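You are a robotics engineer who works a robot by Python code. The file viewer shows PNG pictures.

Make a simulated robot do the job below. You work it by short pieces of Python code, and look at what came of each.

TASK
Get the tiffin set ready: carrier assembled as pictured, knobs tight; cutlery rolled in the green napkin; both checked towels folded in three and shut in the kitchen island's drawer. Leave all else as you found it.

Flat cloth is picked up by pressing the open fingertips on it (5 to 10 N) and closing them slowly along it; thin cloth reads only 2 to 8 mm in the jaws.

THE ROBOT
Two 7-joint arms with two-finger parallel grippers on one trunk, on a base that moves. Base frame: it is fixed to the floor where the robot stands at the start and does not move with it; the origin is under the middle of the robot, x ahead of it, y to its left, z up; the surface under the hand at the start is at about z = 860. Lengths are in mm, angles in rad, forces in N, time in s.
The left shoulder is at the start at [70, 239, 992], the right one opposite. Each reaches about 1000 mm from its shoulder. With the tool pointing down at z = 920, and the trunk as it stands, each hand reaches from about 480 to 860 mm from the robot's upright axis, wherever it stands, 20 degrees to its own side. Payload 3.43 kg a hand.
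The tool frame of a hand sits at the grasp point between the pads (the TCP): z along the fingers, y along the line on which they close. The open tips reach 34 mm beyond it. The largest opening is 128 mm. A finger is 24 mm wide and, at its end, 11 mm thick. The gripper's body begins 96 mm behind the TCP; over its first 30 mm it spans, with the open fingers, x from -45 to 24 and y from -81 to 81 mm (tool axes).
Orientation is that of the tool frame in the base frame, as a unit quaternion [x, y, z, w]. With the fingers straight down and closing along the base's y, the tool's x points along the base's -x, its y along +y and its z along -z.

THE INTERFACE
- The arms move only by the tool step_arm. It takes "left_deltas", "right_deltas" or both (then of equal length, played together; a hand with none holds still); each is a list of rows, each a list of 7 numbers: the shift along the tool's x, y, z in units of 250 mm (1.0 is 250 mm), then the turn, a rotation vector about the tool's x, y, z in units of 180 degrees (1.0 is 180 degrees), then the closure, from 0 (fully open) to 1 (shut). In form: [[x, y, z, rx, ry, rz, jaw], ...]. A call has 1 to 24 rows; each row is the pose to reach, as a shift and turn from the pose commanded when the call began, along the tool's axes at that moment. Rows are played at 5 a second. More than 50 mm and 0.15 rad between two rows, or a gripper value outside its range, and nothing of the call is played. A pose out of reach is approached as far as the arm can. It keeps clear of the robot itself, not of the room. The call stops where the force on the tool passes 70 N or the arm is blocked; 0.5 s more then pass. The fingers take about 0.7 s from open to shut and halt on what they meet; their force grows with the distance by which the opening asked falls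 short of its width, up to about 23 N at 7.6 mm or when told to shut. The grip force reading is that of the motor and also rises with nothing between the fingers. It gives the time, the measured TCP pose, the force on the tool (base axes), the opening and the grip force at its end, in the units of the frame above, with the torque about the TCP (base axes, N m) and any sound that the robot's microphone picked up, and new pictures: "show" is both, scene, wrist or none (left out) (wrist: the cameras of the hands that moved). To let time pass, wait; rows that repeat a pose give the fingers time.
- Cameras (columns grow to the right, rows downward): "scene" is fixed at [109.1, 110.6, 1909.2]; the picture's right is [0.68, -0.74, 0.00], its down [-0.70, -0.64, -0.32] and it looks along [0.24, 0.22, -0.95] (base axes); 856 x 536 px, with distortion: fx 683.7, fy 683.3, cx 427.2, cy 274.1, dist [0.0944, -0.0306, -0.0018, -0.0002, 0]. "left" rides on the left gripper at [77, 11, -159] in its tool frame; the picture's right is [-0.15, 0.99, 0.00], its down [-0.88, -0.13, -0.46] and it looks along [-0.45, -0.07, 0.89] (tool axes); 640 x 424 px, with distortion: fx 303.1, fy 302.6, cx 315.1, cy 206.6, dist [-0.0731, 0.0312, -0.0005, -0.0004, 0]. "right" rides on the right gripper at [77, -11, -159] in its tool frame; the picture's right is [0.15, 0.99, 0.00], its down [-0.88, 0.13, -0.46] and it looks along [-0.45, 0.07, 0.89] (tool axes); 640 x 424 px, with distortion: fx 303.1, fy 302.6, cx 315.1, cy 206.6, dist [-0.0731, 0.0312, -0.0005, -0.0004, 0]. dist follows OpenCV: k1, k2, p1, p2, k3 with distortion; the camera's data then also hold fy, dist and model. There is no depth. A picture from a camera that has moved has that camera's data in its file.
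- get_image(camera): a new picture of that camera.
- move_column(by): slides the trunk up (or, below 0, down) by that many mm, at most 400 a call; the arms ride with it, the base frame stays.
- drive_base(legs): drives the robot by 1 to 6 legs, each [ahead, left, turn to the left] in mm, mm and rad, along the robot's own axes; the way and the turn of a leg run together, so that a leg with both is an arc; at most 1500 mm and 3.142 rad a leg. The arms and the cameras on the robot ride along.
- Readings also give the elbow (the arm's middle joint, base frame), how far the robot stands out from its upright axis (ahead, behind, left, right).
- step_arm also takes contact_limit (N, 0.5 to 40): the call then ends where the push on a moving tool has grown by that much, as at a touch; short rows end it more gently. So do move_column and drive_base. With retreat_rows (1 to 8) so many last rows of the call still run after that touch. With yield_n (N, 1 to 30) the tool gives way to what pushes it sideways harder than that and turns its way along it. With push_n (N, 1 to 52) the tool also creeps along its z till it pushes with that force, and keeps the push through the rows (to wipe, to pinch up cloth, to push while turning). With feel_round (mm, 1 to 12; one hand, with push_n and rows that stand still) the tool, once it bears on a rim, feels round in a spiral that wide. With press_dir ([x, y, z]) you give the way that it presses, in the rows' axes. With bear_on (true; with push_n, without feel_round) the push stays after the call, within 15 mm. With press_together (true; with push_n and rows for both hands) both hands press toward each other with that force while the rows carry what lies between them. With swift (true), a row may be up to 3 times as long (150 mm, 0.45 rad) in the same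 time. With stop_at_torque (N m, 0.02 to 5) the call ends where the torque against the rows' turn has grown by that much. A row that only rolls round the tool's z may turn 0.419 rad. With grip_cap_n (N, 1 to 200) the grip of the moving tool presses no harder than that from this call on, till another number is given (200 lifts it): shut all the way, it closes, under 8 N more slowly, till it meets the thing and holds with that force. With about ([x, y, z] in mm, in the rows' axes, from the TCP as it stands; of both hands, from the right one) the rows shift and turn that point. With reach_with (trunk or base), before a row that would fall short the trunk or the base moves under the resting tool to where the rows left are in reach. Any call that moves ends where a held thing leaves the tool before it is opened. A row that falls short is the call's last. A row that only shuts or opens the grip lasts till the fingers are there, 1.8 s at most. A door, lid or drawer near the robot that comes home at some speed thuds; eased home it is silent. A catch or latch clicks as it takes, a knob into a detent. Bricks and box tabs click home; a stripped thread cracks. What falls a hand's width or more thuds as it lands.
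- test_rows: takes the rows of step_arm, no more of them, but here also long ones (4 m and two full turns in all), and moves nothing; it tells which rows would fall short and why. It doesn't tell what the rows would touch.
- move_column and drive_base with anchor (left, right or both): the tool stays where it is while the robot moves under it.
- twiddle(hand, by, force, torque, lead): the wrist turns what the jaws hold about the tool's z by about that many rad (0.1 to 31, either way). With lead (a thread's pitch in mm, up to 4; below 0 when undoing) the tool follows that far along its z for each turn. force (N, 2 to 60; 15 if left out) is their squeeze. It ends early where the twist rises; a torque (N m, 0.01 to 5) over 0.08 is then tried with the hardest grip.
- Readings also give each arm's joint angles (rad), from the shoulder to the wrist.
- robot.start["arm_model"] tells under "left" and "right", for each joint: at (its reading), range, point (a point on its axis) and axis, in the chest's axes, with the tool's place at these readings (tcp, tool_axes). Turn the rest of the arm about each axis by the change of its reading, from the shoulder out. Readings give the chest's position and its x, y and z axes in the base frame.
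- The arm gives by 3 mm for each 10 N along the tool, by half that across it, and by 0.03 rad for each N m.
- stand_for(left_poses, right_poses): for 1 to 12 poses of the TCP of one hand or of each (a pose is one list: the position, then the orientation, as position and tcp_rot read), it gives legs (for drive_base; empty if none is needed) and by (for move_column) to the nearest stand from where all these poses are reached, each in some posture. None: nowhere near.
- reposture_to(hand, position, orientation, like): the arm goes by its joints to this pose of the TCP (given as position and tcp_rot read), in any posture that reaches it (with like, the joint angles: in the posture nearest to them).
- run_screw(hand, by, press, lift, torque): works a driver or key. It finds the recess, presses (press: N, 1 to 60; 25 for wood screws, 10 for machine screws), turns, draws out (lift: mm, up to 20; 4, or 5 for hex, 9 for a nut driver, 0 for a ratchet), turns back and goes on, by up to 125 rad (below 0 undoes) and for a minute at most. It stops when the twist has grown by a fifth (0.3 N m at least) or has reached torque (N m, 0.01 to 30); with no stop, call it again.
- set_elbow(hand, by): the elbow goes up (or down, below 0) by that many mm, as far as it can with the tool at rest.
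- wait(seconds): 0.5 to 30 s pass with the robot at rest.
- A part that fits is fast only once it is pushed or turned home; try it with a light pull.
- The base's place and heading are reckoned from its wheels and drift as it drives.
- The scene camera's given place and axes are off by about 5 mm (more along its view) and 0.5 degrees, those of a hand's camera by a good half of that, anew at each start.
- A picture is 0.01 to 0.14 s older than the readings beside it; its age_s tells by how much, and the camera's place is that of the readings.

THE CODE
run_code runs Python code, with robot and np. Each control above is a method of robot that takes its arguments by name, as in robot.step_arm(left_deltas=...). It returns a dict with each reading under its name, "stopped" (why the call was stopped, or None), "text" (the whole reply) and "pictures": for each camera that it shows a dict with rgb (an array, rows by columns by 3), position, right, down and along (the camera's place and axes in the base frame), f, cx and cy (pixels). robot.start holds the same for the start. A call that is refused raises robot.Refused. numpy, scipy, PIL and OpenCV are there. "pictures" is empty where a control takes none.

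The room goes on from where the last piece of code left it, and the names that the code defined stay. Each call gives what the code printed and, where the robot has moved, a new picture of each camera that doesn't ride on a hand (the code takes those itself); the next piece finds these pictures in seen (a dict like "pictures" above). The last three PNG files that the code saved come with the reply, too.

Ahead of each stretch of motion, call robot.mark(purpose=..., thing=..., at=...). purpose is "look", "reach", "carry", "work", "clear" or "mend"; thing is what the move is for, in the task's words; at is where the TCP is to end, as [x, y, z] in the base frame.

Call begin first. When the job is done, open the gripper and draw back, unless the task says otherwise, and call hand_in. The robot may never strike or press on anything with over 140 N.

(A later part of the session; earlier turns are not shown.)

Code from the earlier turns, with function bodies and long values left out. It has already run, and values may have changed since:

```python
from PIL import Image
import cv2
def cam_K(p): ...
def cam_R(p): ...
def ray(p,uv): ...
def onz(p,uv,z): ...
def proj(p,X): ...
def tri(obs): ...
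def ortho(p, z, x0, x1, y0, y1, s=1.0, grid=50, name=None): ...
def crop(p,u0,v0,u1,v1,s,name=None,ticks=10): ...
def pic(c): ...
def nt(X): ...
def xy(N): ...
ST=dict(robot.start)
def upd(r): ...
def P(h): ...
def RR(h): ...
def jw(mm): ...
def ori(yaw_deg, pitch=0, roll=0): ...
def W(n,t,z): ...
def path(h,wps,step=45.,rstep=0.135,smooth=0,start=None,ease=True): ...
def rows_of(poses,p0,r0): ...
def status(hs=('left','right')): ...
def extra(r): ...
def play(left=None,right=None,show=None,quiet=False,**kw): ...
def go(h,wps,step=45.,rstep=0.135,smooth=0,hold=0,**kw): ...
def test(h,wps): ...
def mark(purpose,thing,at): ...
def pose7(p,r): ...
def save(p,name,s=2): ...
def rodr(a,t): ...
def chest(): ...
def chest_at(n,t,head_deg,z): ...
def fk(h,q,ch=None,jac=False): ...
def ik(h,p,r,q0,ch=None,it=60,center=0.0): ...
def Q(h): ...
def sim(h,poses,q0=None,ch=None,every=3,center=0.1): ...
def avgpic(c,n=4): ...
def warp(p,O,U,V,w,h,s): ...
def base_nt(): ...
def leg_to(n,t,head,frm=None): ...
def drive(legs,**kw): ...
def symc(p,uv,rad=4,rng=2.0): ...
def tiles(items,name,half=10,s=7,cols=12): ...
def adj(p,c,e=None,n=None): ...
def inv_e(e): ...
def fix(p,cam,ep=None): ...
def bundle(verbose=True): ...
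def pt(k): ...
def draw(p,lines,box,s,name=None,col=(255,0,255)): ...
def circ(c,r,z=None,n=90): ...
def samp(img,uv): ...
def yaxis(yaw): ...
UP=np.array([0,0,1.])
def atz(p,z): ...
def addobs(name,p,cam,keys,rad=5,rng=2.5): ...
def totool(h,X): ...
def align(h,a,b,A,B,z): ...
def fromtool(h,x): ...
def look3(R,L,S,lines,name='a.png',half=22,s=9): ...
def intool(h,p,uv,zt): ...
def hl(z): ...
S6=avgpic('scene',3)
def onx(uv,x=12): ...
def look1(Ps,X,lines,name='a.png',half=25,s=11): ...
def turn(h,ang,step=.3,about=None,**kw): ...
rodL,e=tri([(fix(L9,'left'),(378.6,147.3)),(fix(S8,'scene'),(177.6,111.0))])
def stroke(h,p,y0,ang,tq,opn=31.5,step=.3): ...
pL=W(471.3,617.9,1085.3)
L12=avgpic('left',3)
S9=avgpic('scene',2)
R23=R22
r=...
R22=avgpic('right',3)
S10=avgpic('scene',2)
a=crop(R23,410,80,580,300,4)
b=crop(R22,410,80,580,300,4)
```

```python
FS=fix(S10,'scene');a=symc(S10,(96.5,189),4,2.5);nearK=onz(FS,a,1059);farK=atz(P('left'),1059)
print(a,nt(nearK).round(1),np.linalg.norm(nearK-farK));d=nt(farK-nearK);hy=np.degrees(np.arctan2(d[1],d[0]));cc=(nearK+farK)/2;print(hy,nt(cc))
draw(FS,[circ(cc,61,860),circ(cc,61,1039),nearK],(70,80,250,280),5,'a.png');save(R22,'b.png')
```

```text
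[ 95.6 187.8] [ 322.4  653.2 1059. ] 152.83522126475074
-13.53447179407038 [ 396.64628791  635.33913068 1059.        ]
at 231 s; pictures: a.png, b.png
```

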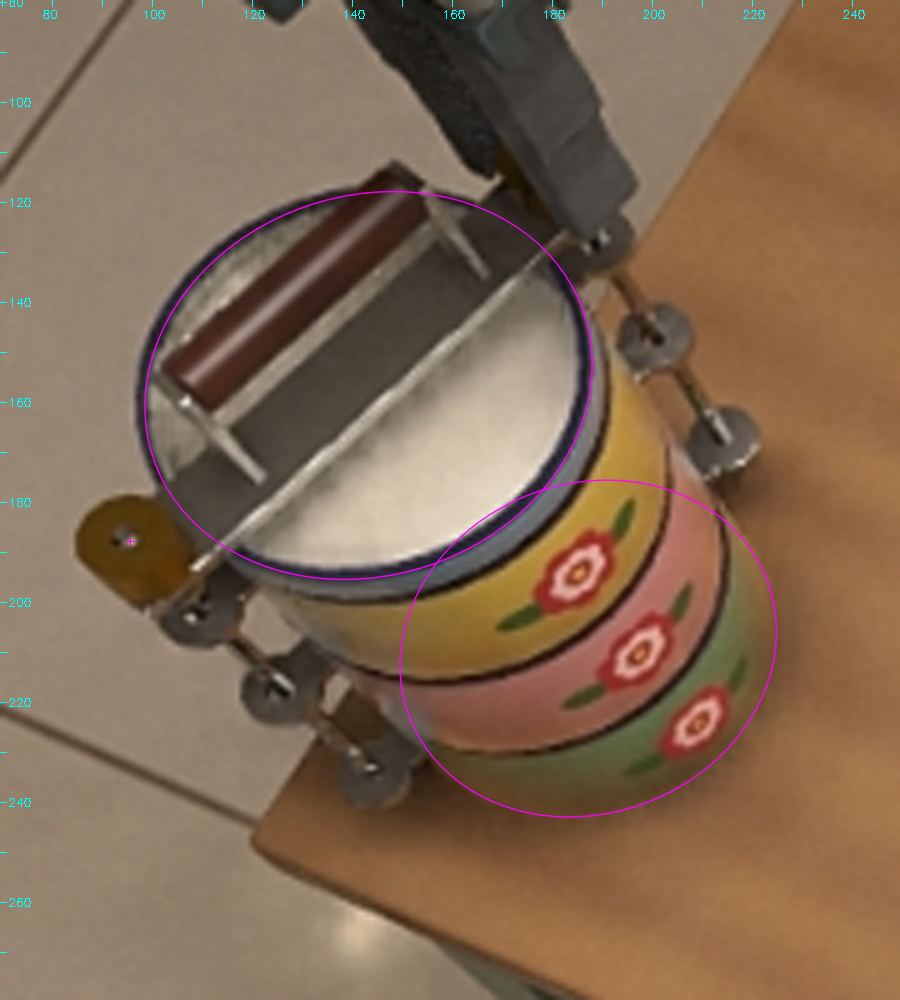

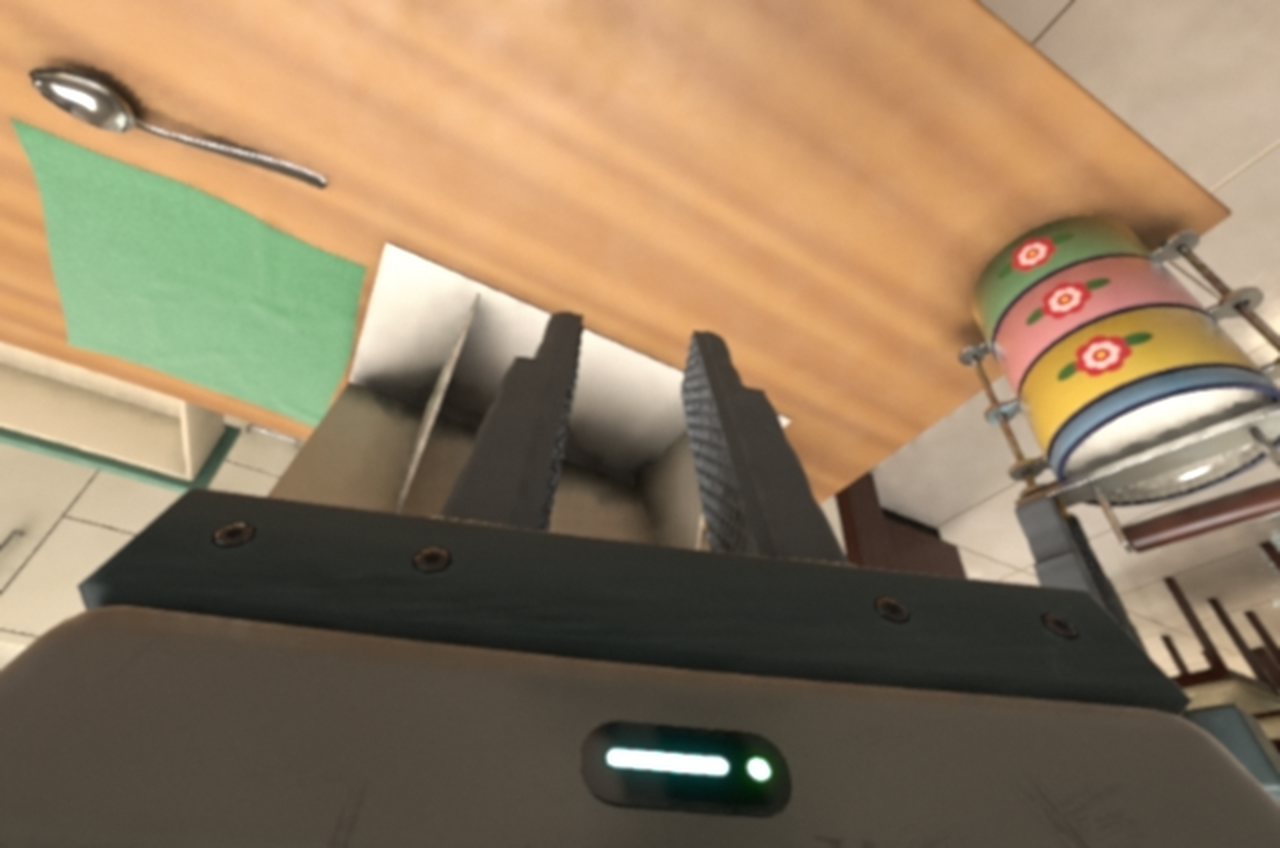

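```python
hy=-13.7;cc=W(396.4,635.7,1059);p0=P('left')
mark('mend','carrier',W(450,510,1100))
r=go('left',[(p0,None,jw(42))],quiet=True)
r=go('left',[(atz(p0,1103),ori(hy-180),jw(42)),(atz(cc,1103),None,jw(42)),(atz(cc,1098),None,jw(42))],step=20,smooth=.7,quiet=True)
L13=avgpic('left',2);save(L13,'a.png')
r=go('left',[(atz(cc,1098),ori(hy-180),1)],hold=1)
if 14<ST['left_opening']<20:
    r=go('left',[(atz(cc,1120),None,1)],step=8,hold=2)
    R22=avgpic('right',2);save(R22,'b.png')
```

```text
>> left joints allow a turn about the tool's z of: [0.524, -5.411]
  >> left joints allow a turn about the tool's z of: [0.524, -5.411]
  >> left joints allow a turn about the tool's z of: [0.524, -5.411]
left nt [ 395.9  635.8 1097.7] ypr [ 1.659e+02 -1.000e-01  1.000e-01] F [-1.9 -0.4  0.2] T [-0.1, -0.07, 0.06] open 17.1 grip 22.8 q [1.787, 1.148, -1.716, 2.105, 1.672, -1.571, -2.443] elb [ 168.  888. 1333.]
  >> left joints allow a turn about the tool's z of: [0.524, -5.411]
left nt [ 397.6  635.9 1119.6] ypr [ 1.658e+02 -2.000e-01  1.000e-01] F [ -0.3   0.1 -10.9] T [0.01, -0.08, -0.03] open 17.1 grip 22.5 q [1.817, 1.143, -1.688, 2.094, 1.71, -1.613, -2.447] elb [ 169.  887. 1340.]
at 235 s; pictures: scene, a.png, b.png
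```

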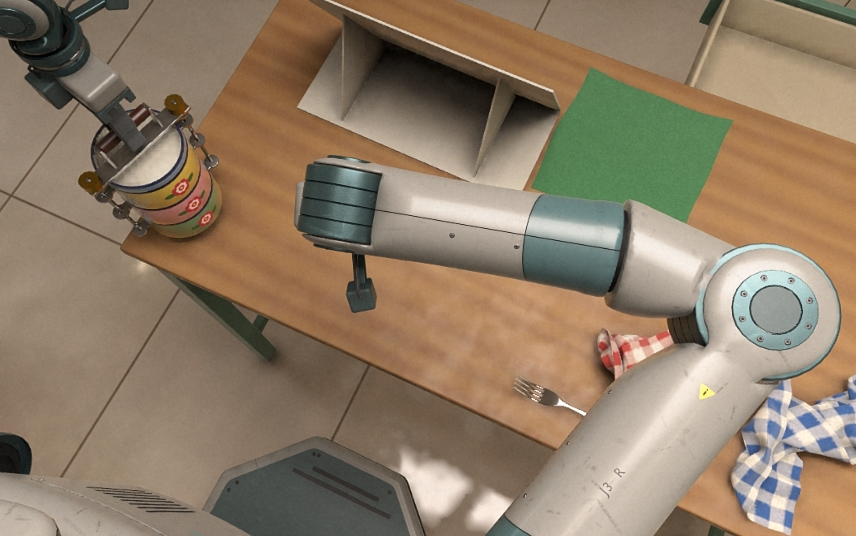

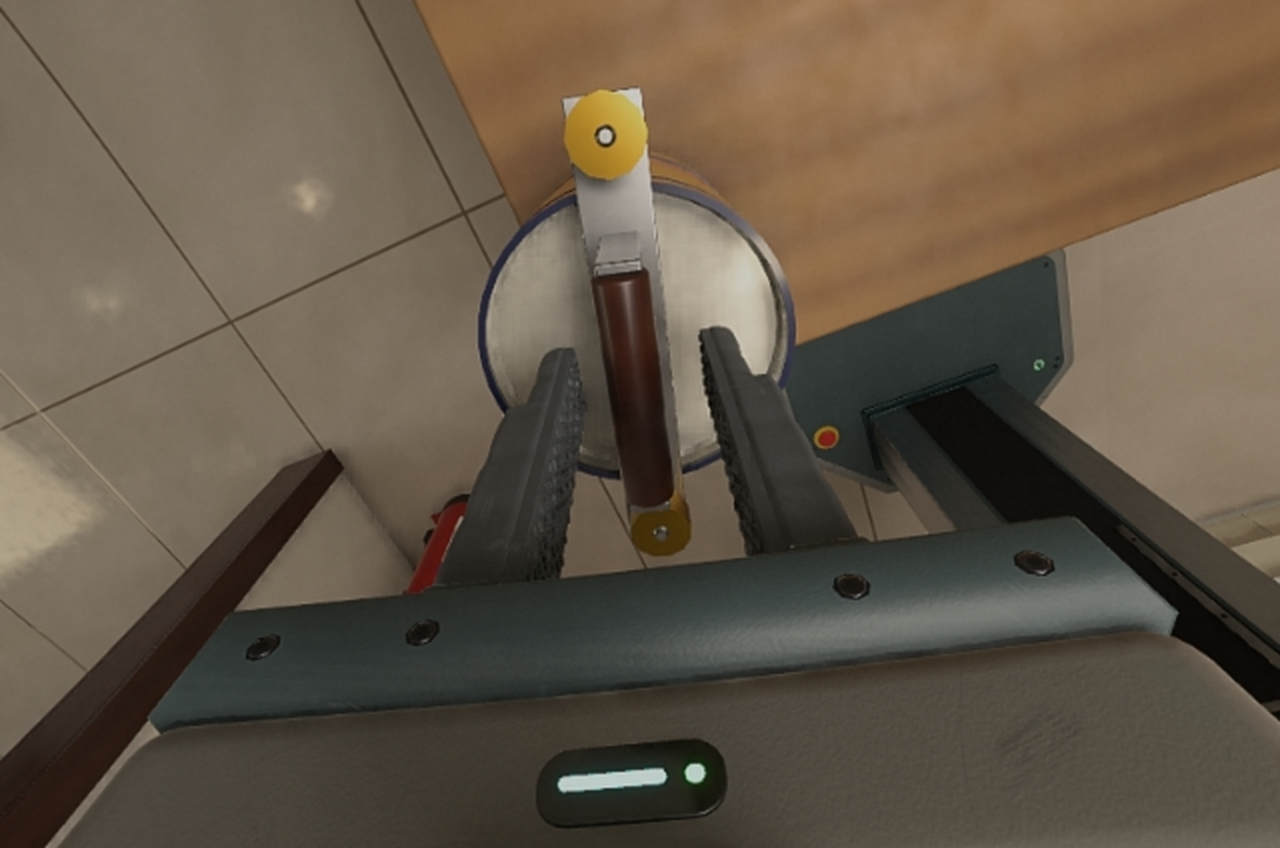

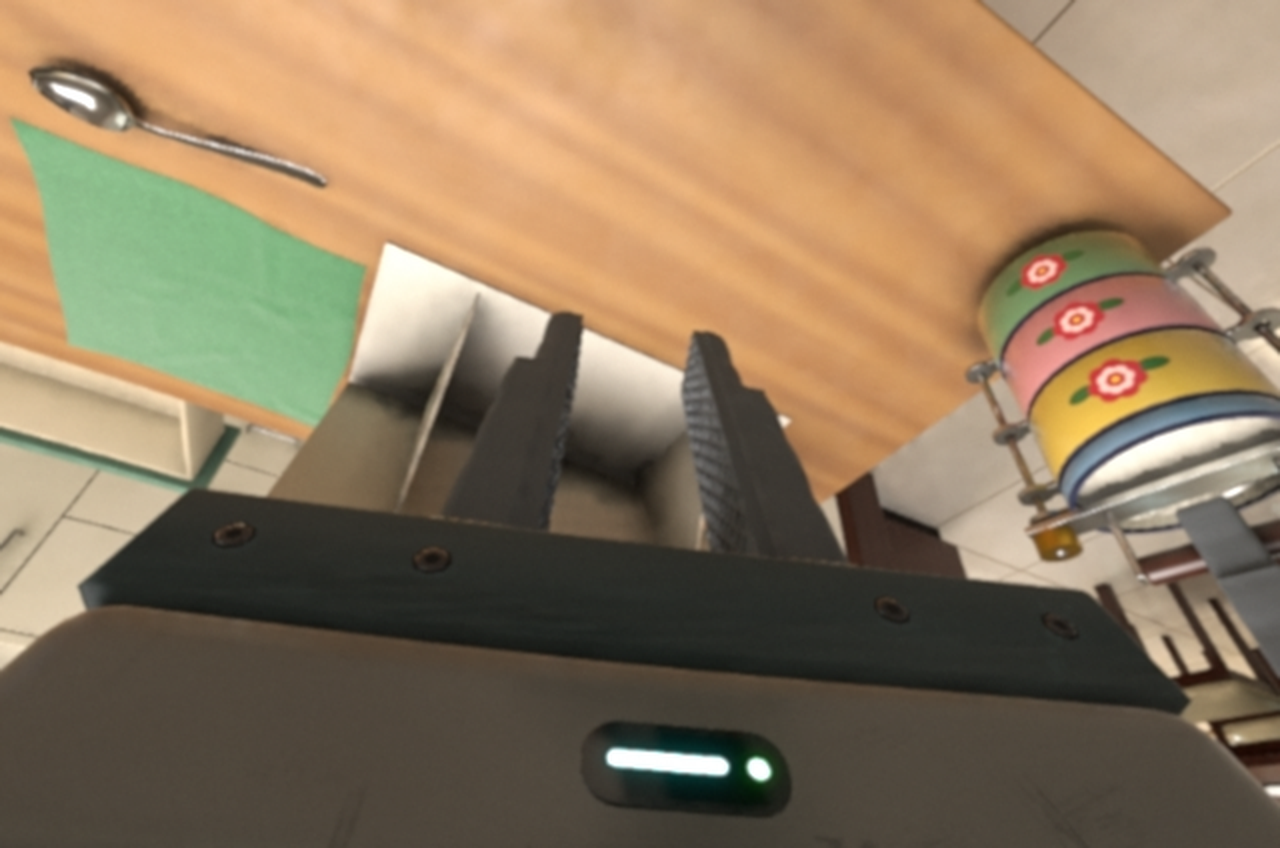

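```python
hy=60;c2=W(455,525,0);u=W(np.cos(np.radians(hy)),np.sin(np.radians(hy)),0)
KL=atz(c2+77*u,1085);KR=atz(c2-77*u,1085)
def test2(L,R):
    r=robot.test_rows(left_deltas=rows_of([(p,q,0.) for p,q in L],P('left'),RR('left')),right_deltas=rows_of([(p,q,0.) for p,q in R],P('right'),RR('right')));print(r['text'])
test2([(KL+UP*30,ori(hy-160)),(KL,ori(hy-160)),(KL,ori(hy-215)),(KL,ori(hy-215))],[(KR+UP*60,ori(hy)),(KR,ori(hy)),(KR,ori(hy)),(KR,ori(hy-40))])
r=go('left',[(atz(c2,1120),ori(hy-180),1)],step=20,rstep=.12,smooth=2,quiet=True)
r=go('left',[(atz(c2,1092),None,1)],step=4,contact_limit=12)
L13=avgpic('left',3);S11=avgpic('scene',2);save(L13,'a.png')
```

```text
every row is in reach
  >> left joints allow a turn about the tool's z of: [1.92, -4.014]
  >> left joints allow a turn about the tool's z of: [1.92, -4.014] | stopped in row 8 (left hand): the force on the tool changed by as much as was asked; the commanded pose now lies on the row's line, as far along as the tool got
STOPPED stopped in row 8 (left hand): the force on the tool changed by as much as was asked; the commanded pose now lies on the row's line, as far along as the tool got
left nt [ 455.5  524.9 1098. ] ypr [-1.195e+02  1.000e-01  1.000e-01] F [-0.1  1.4 -7.4] T [-0.06, -0.08, 0.0] open 17.1 grip 23.2 q [1.796, 0.843, -1.752, 1.976, 1.696, -1.501, -0.979] elb [ 270.  809. 1356.]
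at 241 s; pictures: scene, a.png
```

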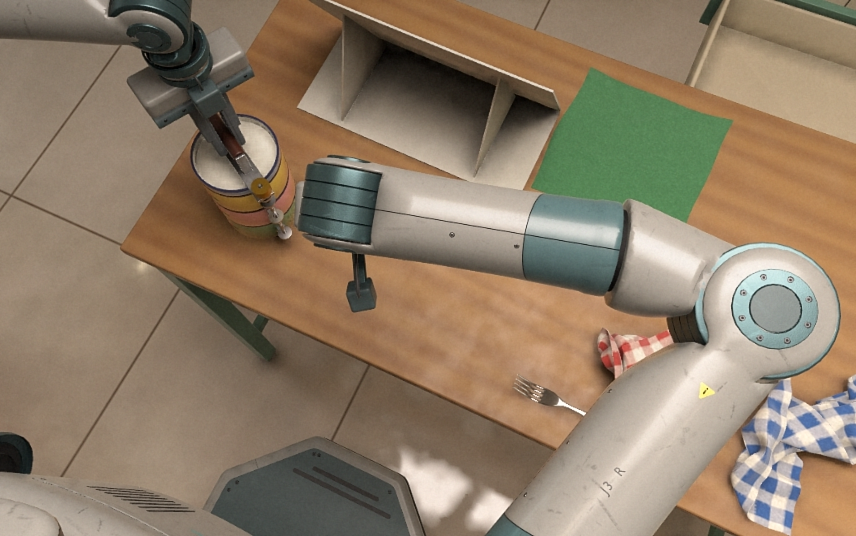

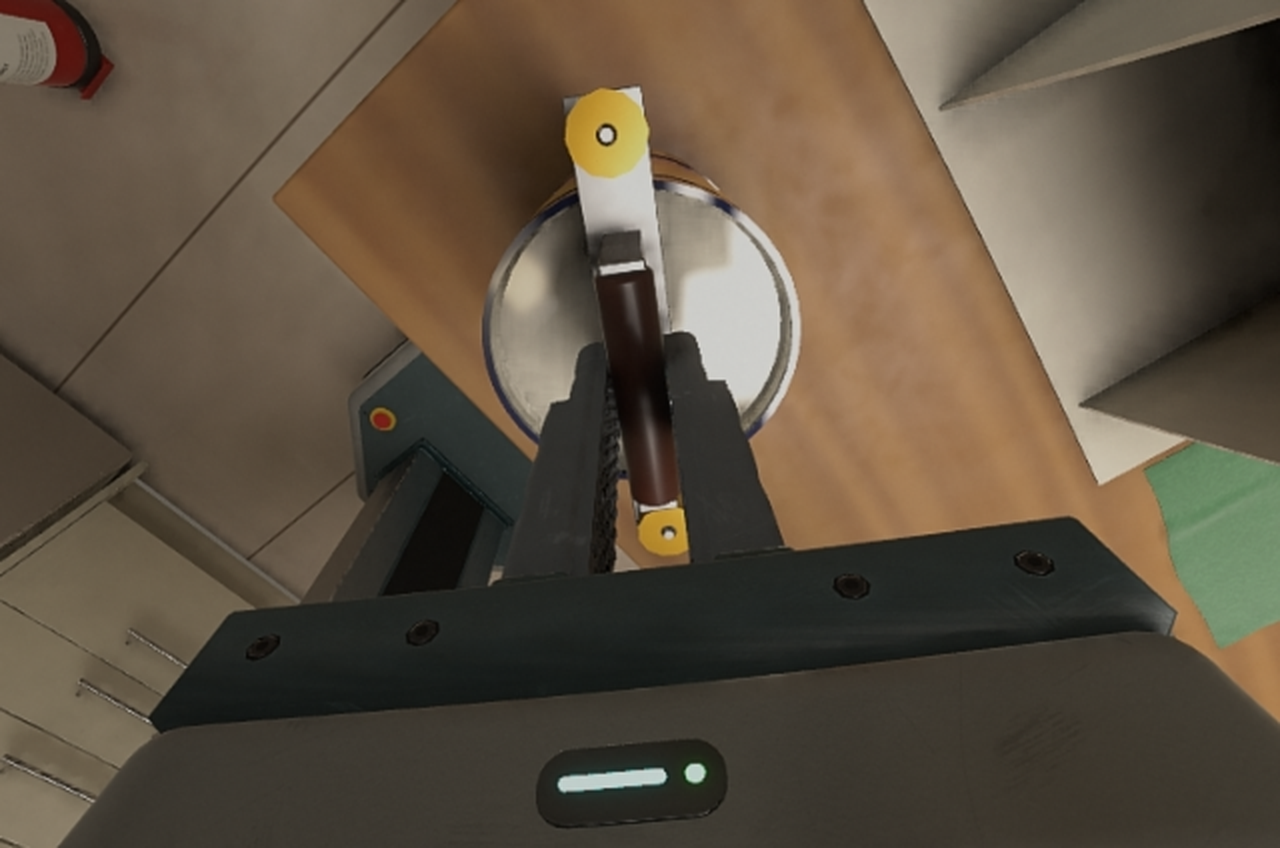

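```python
p0=P('left')-UP*2;r0=RR('left')
r=play(left=[(p0,r0,1.),(p0,r0,jw(40))])
L13=avgpic('left',3);S11=avgpic('scene',2);F=fix(L13,'left')
a=symc(L13,(303,67),5,3);b=symc(L13,(334,266.5),3,2)
KL=onz(F,a,1059.3);KR=onz(F,b,1059.3);c=symc(S11,proj(fix(S11,'scene'),KR),4,2.5)
X,e=tri([(F,b),(fix(S11,'scene'),c)]);print(nt(KL),nt(KR),nt(X),e,np.linalg.norm(KL-KR))
KR=KL+(KR-KL)*154/np.linalg.norm(KL-KR);d=nt(KL-KR);hy=np.degrees(np.arctan2(d[1],d[0]));print(hy,nt(KR))
mark('reach','knobs',atz(KL,1084))
yL=hy-160;yR=hy-3
pl=path('left',[(atz(p0,1103),None,jw(40)),(atz(KL,1103),None,jw(40)),(atz(KL,1083.5),ori(yL),jw(34))],step=20,smooth=.7)
r=play(left=pl)
pr=path('right',[(atz(KR+W(-15,-30,0),1150),ori(yR),jw(36)),(atz(KR,1112),ori(yR),jw(36))],step=30,smooth=1)
r=play(right=pr+[pr[-1]])
R24=avgpic('right',3);L14=avgpic('left',3)
a=draw(fix(R24,'right'),[KR,circ(KR,12.3)],(270,120,370,230),7);b=draw(fix(L14,'left'),[KL,circ(KL,12.3)],(270,120,370,230),7);Image.fromarray(np.hstack([a,b])).save('a.png')
```

```text
>> left joints allow a turn about the tool's z of: [1.92, -4.014]
left nt [ 454.6  524.8 1095.8] ypr [-119.5    0.     0. ] F [-0.3  0.3  0.1] T [-0.04, -0.08, -0.01] open 40.2 grip 0.1 q [1.791, 0.845, -1.752, 1.976, 1.693, -1.497, -0.981] elb [ 270.  809. 1355.]
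[ 493.27067237  592.01156605 1059.3       ] [ 417.18670809  456.38677058 1059.3       ] [ 418.80341879  458.15496227 1062.27627908] [0.43, 0.43] 155.50837523572585
60.70807165666258 [ 417.92469514  457.70228225 1059.3       ]
  >> left joints allow a turn about the tool's z of: [2.094, -3.84]
left nt [ 493.8  592.6 1083.9] ypr [-99.6  -0.2   0.2] F [-0.3  0.3  0.4] T [-0.06, -0.08, 0.0] open 35.0 grip 0.1 q [1.772, 0.915, -1.772, 1.819, 1.674, -1.494, -0.855] elb [ 249.  831. 1343.]
  >> right joints allow a turn about the tool's z of: [5.934, -0.349]
right nt [ 418.3  457.9 1111.9] ypr [57.7  0.1  0.1] F [-0.2 -0.2  0.4] T [0.04, -0.01, -0.01] open 36.0 grip 0.0 q [1.682, -0.124, -1.548, 1.466, -1.463, 1.588, -2.55] elb [ 390.  118. 1341.]
at 247 s; pictures: scene, a.png
```

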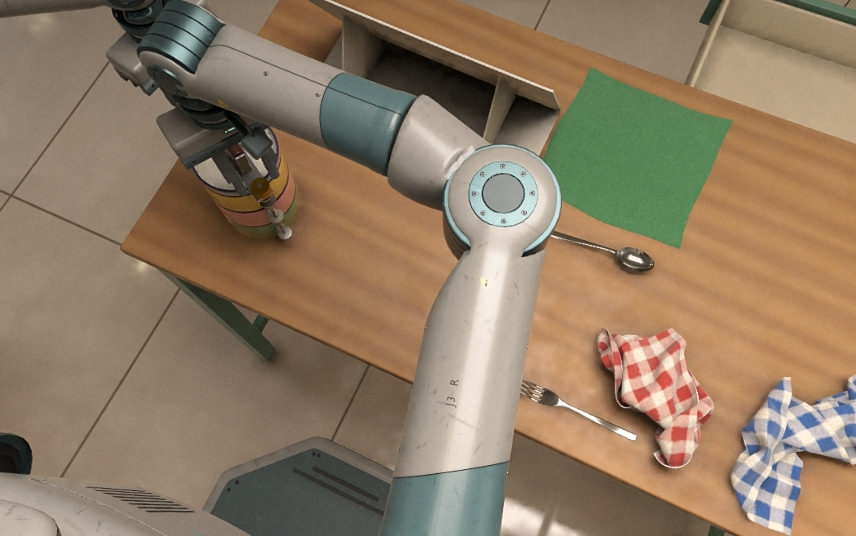

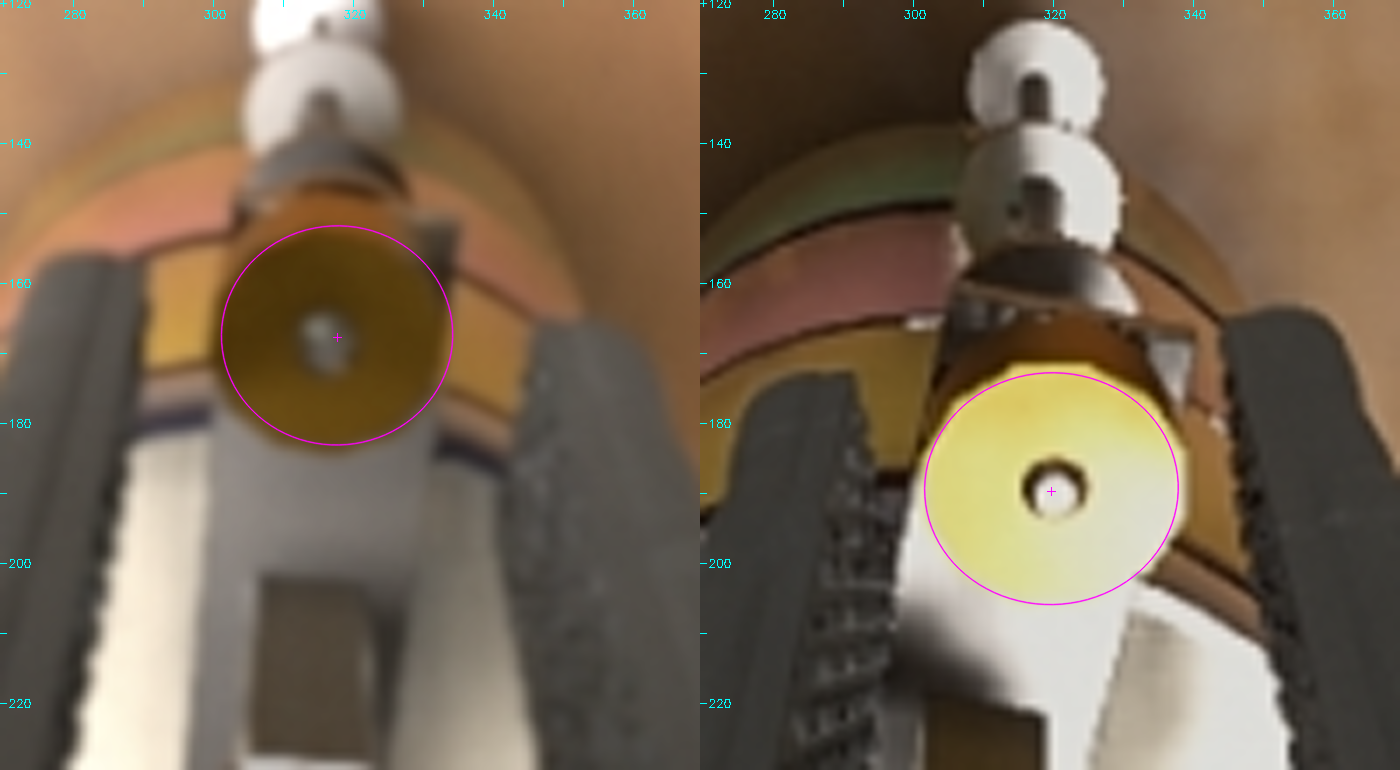

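```python
KR=onz(fix(R24,'right'),(316.3,168.6),1059.3);print(nt(KR))
mark('work','knobs',atz(KR,1083))
r=go('right',[(atz(KR,1083),ori(yR),jw(34))],step=10,contact_limit=8)
r=play(left=[(atz(KL,1083.5),ori(yL),1.)]*2,right=[(atz(KR,1083),ori(yR),1.)]*2)
La=pic('left')
r=turn('left',0.9,.05,stop_at_torque=0.4);status(('right',))
Lb=pic('left')
Image.fromarray(np.hstack([crop(La,270,120,370,230,7),crop(Lb,270,120,370,230,7)])).save('a.png')
```

```text
[ 419.11087057  457.88177477 1059.3       ]
  >> right joints allow a turn about the tool's z of: [5.585, -0.349]
right nt [ 418.7  457.7 1083.2] ypr [57.7 -0.3 -0.2] F [-0.1 -0.2  0.1] T [0.03, 0.01, 0.01] open 33.0 grip 0.1 q [1.646, -0.12, -1.581, 1.482, -1.504, 1.555, -2.539] elb [ 391.  117. 1324.]
  >> left joints allow a turn about the tool's z of: [2.094, -3.84] | right joints allow a turn about the tool's z of: [5.76, -0.349]
left nt [ 493.6  592.5 1083.9] ypr [-99.2   0.2   0. ] F [ 0.1 -0.3  0.4] T [0.02, -0.17, -0.1] open 24.8 grip 22.8 q [1.772, 0.911, -1.773, 1.82, 1.674, -1.499, -0.843] elb [ 250.  829. 1344.]
right nt [ 419.2  457.6 1083.2] ypr [57.7  0.2  0.1] F [-1.3 -0.4  0.2] T [0.07, -0.07, -0.01] open 24.3 grip 22.8 q [1.646, -0.124, -1.581, 1.47, -1.497, 1.56, -2.548] elb [ 391.  118. 1323.]
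  >> left joints allow a turn about the tool's z of: [1.222, -4.712]
left nt [ 493.   592.2 1083.7] ypr [-1.499e+02  3.000e-01 -1.000e-01] F [0.9 2.4 0.5] T [0.05, -0.13, 0.38] open 23.5 grip 23.0 q [1.759, 0.913, -1.756, 1.826, 1.663, -1.508, -1.723] elb [ 250.  830. 1341.]
right nt [ 419.4  457.6 1083.2] ypr [57.4  0.3  0.1] F [-1.6 -1.3  0.2] T [-0.04, 0.09, -0.15] open 24.3 grip 23.4 q [1.644, -0.124, -1.581, 1.468, -1.496, 1.56, -2.546] elb [ 391.  118. 1324.]
at 255 s; pictures: scene, a.png
```

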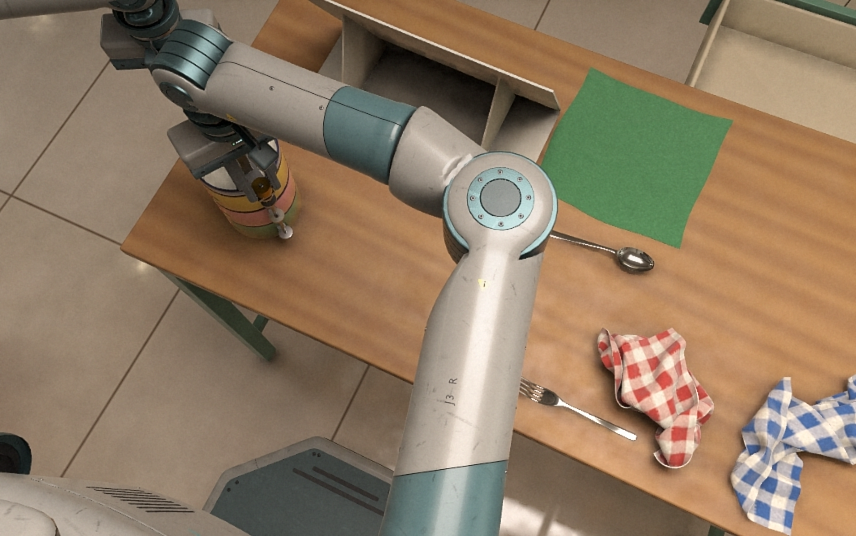

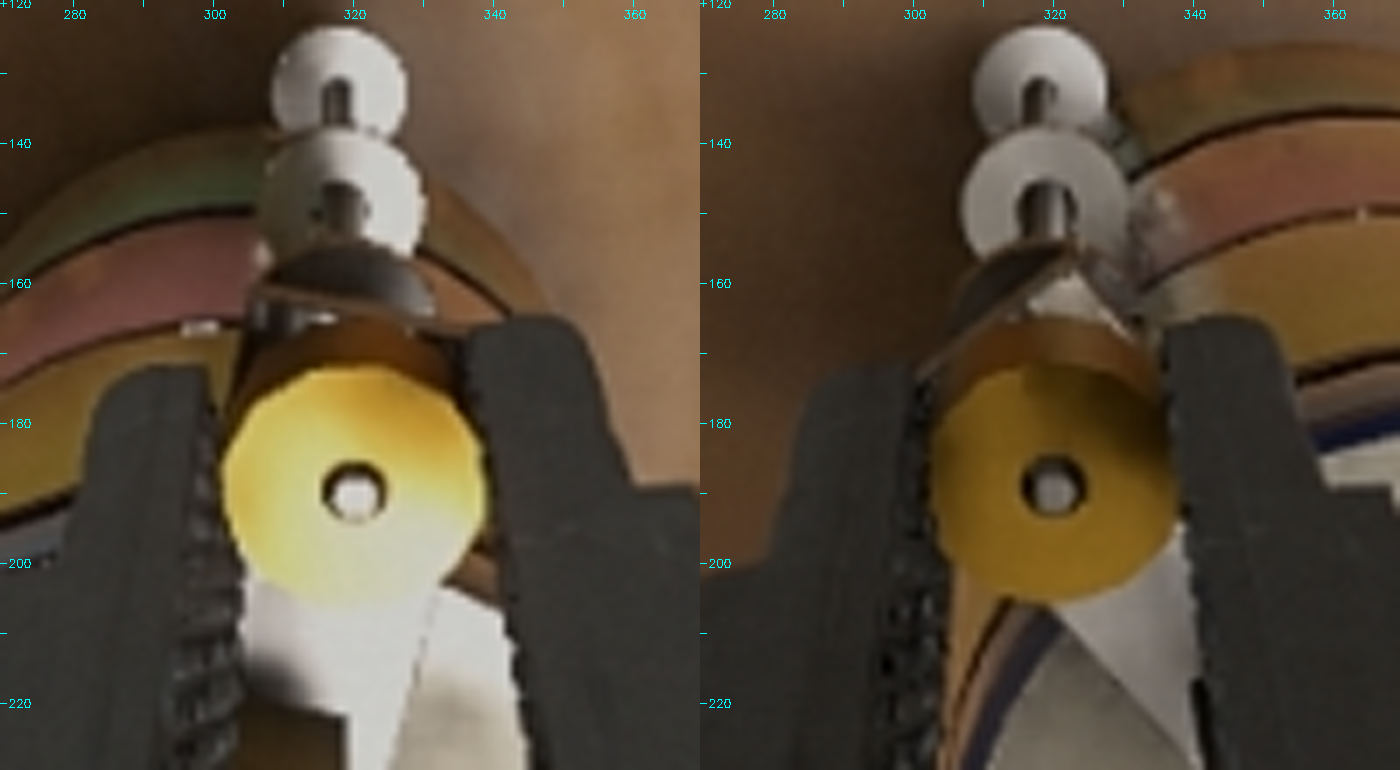

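```python
Ra=pic('right')
r=turn('right',0.72,.04,stop_at_torque=0.42);status(('left',))
Rb=pic('right')
Image.fromarray(np.hstack([crop(Ra,270,120,370,230,7),crop(Rb,270,120,370,230,7)])).save('a.png')
```

```text
>> right joints allow a turn about the tool's z of: [4.887, -1.047]
right nt [ 419.7  458.1 1083. ] ypr [16.3  0.4 -0.2] F [-1.5 -0.8  0.5] T [0.02, 0.13, 0.05] open 24.6 grip 22.6 q [1.656, -0.127, -1.595, 1.463, -1.482, 1.548, -1.834] elb [ 390.  120. 1328.]
left nt [ 493.3  591.7 1083.6] ypr [-150.6    0.3   -0. ] F [2.7 0.2 0.1] T [0.03, -0.06, 0.11] open 23.5 grip 22.6 q [1.759, 0.913, -1.756, 1.827, 1.662, -1.506, -1.731] elb [ 250.  830. 1341.]
at 260 s; pictures: scene, a.png
```

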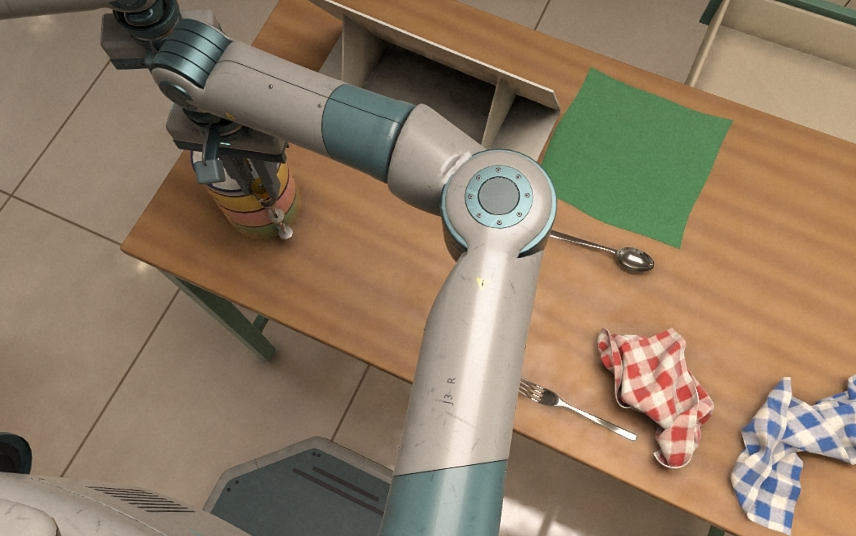

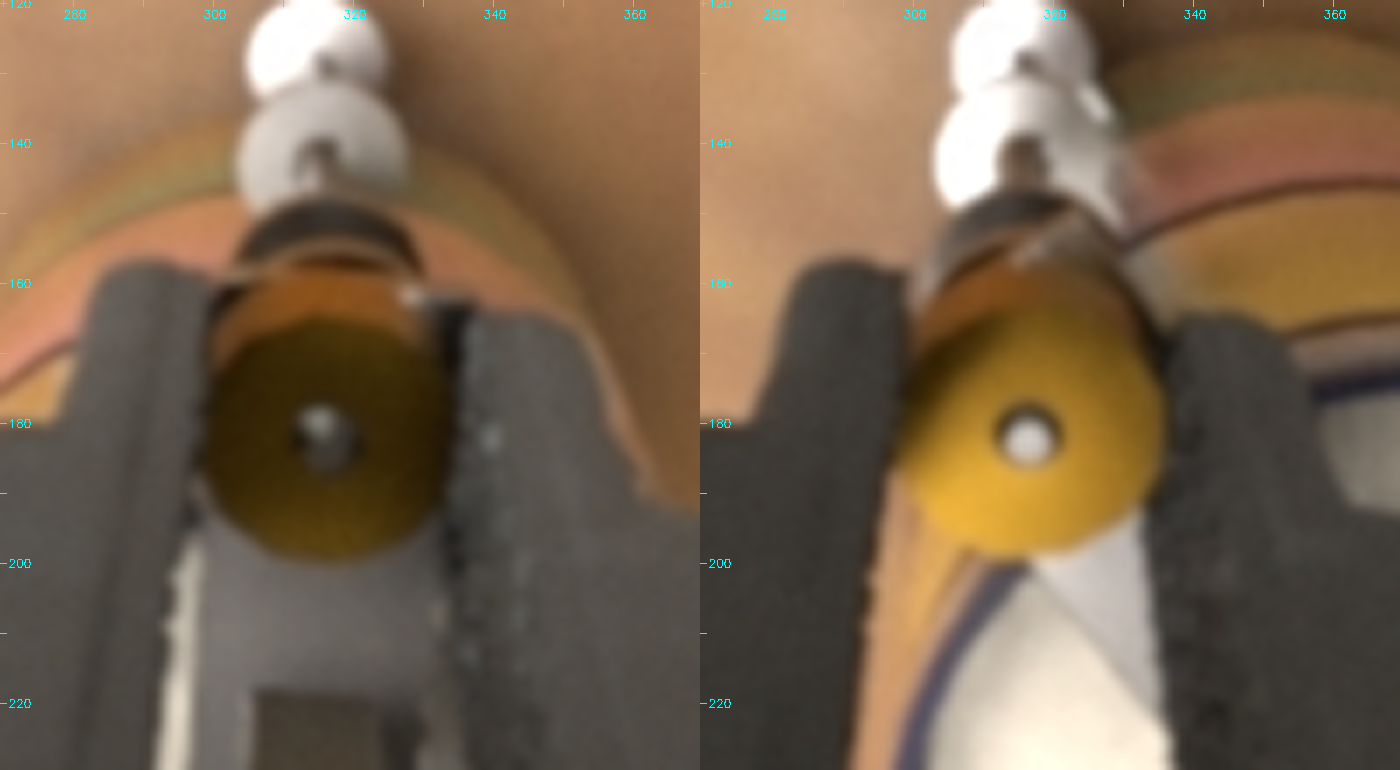

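```python
pR=atz(KR+W(.4,.1,0),1083)
r=stroke('right',pR,72,1.0,0.3,step=.06);status(('left',))
Rb=pic('right');crop(Rb,270,120,370,230,7,'a.png')
```

```text
gripped 25.1 [ 419.4  457.7 1083. ] F [ 0.1 -0.6  0.1]
  >> right joints allow a turn about the tool's z of: [5.585, -0.524] | stopped in row 10 (right hand): the torque grew by the amount asked; the commanded pose is now the measured one
right nt [ 419.   457.7 1082.8] ypr [47.2 -0.2  0.1] F [0.  1.5 0.2] T [-0.01, 0.06, -0.11] open 23.5 grip 23.3 q [1.66, -0.12, -1.595, 1.478, -1.485, 1.538, -2.363] elb [ 391.  116. 1328.]
left nt [ 492.9  591.9 1083.6] ypr [-1.505e+02  3.000e-01 -1.000e-01] F [ 1.2 -1.4  1. ] T [0.06, -0.09, 0.05] open 23.5 grip 22.8 q [1.761, 0.913, -1.754, 1.827, 1.665, -1.51, -1.731] elb [ 250.  830. 1340.]
at 264 s; pictures: scene, a.png
```

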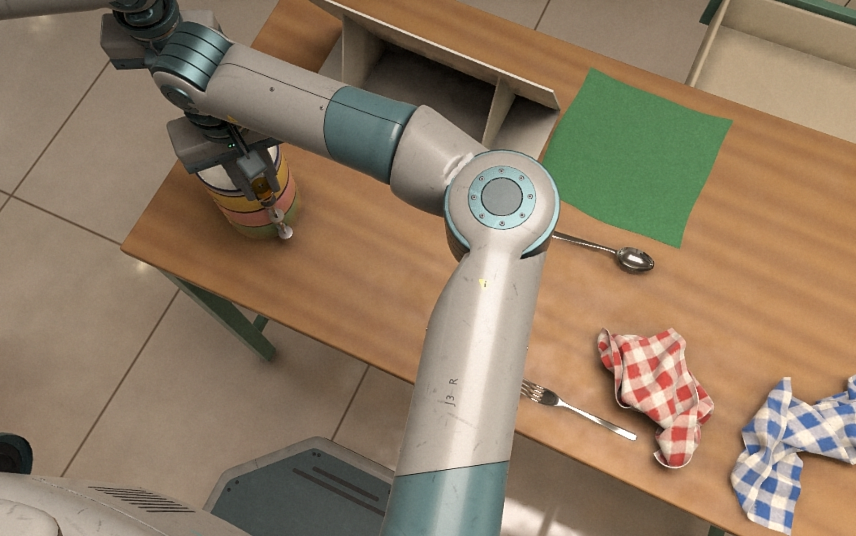

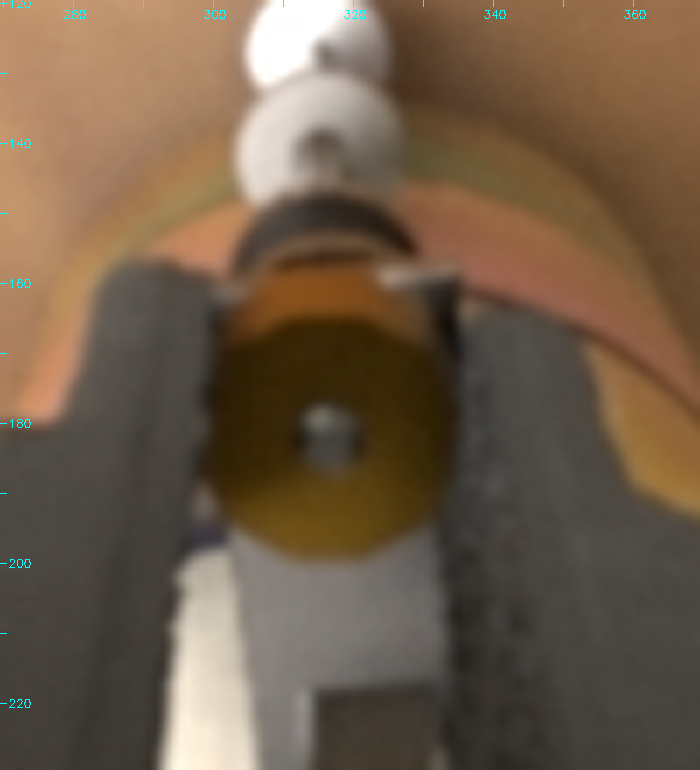

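```python
r=turn('right',0.2,.04,stop_at_torque=0.6)
Ra=pic('right')
r=turn('right',0.2,.04,stop_at_torque=0.4);status(('left',))
Rb=pic('right');Image.fromarray(np.hstack([crop(Ra,280,140,360,220,9),crop(Rb,280,140,360,220,9)])).save('a.png')
```

```text
>> right joints allow a turn about the tool's z of: [5.236, -0.698]
right nt [ 418.9  457.9 1082.8] ypr [36.5 -0.4  0.3] F [0.1 2.6 0.3] T [0.02, 0.04, 0.24] open 24.6 grip 22.8 q [1.662, -0.119, -1.599, 1.482, -1.485, 1.529, -2.175] elb [ 391.  115. 1329.]
  >> right joints allow a turn about the tool's z of: [5.061, -0.873]
right nt [ 418.8  457.6 1082.8] ypr [24.9 -0.2  0.5] F [-2.7  0.9  0.2] T [0.09, 0.08, 0.13] open 25.1 grip 22.9 q [1.665, -0.119, -1.602, 1.48, -1.477, 1.525, -1.977] elb [ 391.  115. 1330.]
left nt [ 493.   591.9 1083.6] ypr [-1.506e+02  3.000e-01 -1.000e-01] F [ 1.6 -1.2  0.4] T [0.0, -0.1, 0.05] open 23.5 grip 23.0 q [1.761, 0.913, -1.756, 1.826, 1.665, -1.51, -1.733] elb [ 250.  830. 1340.]
at 268 s; pictures: scene, a.png
```

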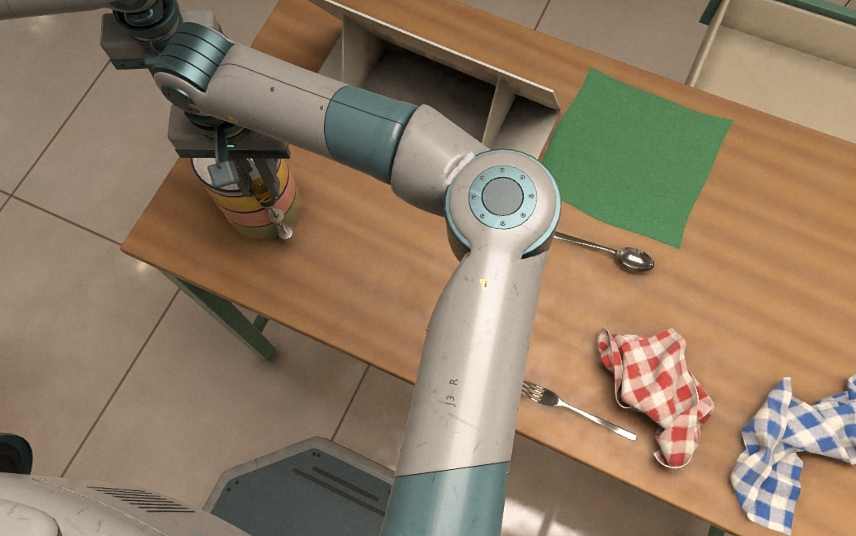

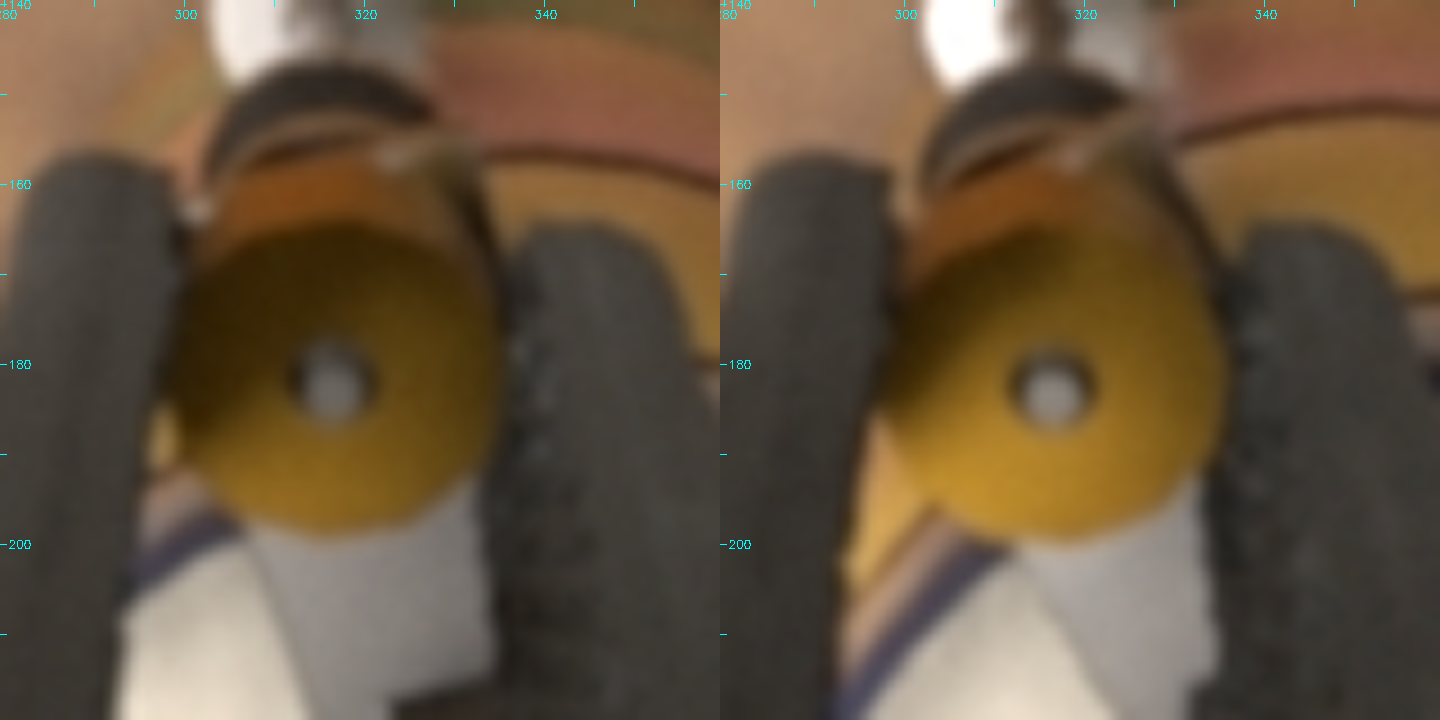

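```python
pl0,pr0=P('left'),P('right')
mark('clear','knobs',W(480,350,1150))
r=play(left=[(pl0,RR('left'),jw(33))],right=[(pr0,RR('right'),jw(33))],quiet=True)
pr=path('right',[(atz(pr0,1150),None,jw(33)),(W(380,250,1150),ori(10),jw(70)),(W(380,30,1100),ori(0),0)],smooth=1.2)
pl=path('left',[(atz(pl0,1175),None,jw(33))],step=25)
r=play(left=pl,right=pr)
S12=avgpic('scene',3);L15=avgpic('left',2);R25=avgpic('right',2)
def orth(p,z,n0,n1,t0,t1,s=2.,grid=50,name=None,gamma=1.):
    H=int((n1-n0)*s);Wd=int((t1-t0)*s)
    T,N=np.meshgrid(t1-(np.arange(Wd)+.5)/s,n1-(np.arange(H)+.5)/s)
    uv=proj(p,xy(np.c_[N.ravel(),T.ravel(),np.full(N.size,z)])).astype(np.float32)
    im=cv2.remap(p['rgb'],uv[:,0].reshape(H,Wd),uv[:,1].reshape(H,Wd),cv2.INTER_CUBIC)
    im=(255*(im/255.)**gamma).astype(np.uint8).copy()
    if grid:
        ov=im.copy();ns=range(int(np.ceil(n0/grid))*grid,int(n1)+1,grid);ts=range(int(np.ceil(t0/grid))*grid,int(t1)+1,grid)
        for x in ns: cv2.line(ov,(0,int((n1-x)*s)),(Wd,int((n1-x)*s)),(0,255,255),1)
        for y in ts: cv2.line(ov,(int((t1-y)*s),0),(int((t1-y)*s),H),(0,255,255),1)
        im=cv2.addWeighted(im,.75,ov,.25,0)
        for x in ns: cv2.putText(im,str(x),(2,int((n1-x)*s)-2),0,.45,(255,255,0),1)
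        for y in ts: cv2.putText(im,str(y),(int((t1-y)*s)+2,13),0,.45,(255,255,0),1)
    if name: Image.fromarray(im).save(name)
    return im
orth(fix(S6,'scene'),863,280,980,-520,250,2,50,'a.png')
FS=fix(S12,'scene')
print('legs',nt(onz(FS,(272,358),0)).round(),nt(onz(FS,(716,535),0)).round(),'base front',[nt(onz(FS,uv,z)).round() for uv in((320,437),(400,470)) for z in (200,280)])
crop(S12,170,90,330,260,6,'b.png')
```

```text
>> left joints allow a turn about the tool's z of: [1.222, -4.712] | right joints allow a turn about the tool's z of: [5.061, -0.873]
  >> left joints allow a turn about the tool's z of: [1.222, -4.887] | right joints allow a turn about the tool's z of: [4.887, -1.047]
left nt [ 492.9  590.7 1175. ] ypr [-150.5    0.3   -0.2] F [-0.2 -0.  -0.9] T [0.02, -0.03, -0.03] open 33.4 grip 0.0 q [1.894, 0.895, -1.702, 1.777, 1.784, -1.649, -1.758] elb [ 247.  825. 1380.]
right nt [ 381.1   30.2 1101.3] ypr [0.4 0.  0. ] F [ 0.3  0.1 -0.2] T [-0.05, 0.06, -0.02] open 128.0 grip 0.1 q [1.709, 0.913, -1.593, 2.22, -1.457, 1.587, -1.836] elb [ 259. -288. 1330.]
legs [312. 645.   0.] [ 399. -612.    0.] base front [array([174., 383., 200.]), array([172., 368., 280.]), array([187., 173., 200.]), array([185., 168., 280.])]
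at 272 s; pictures: scene, a.png, b.png
```

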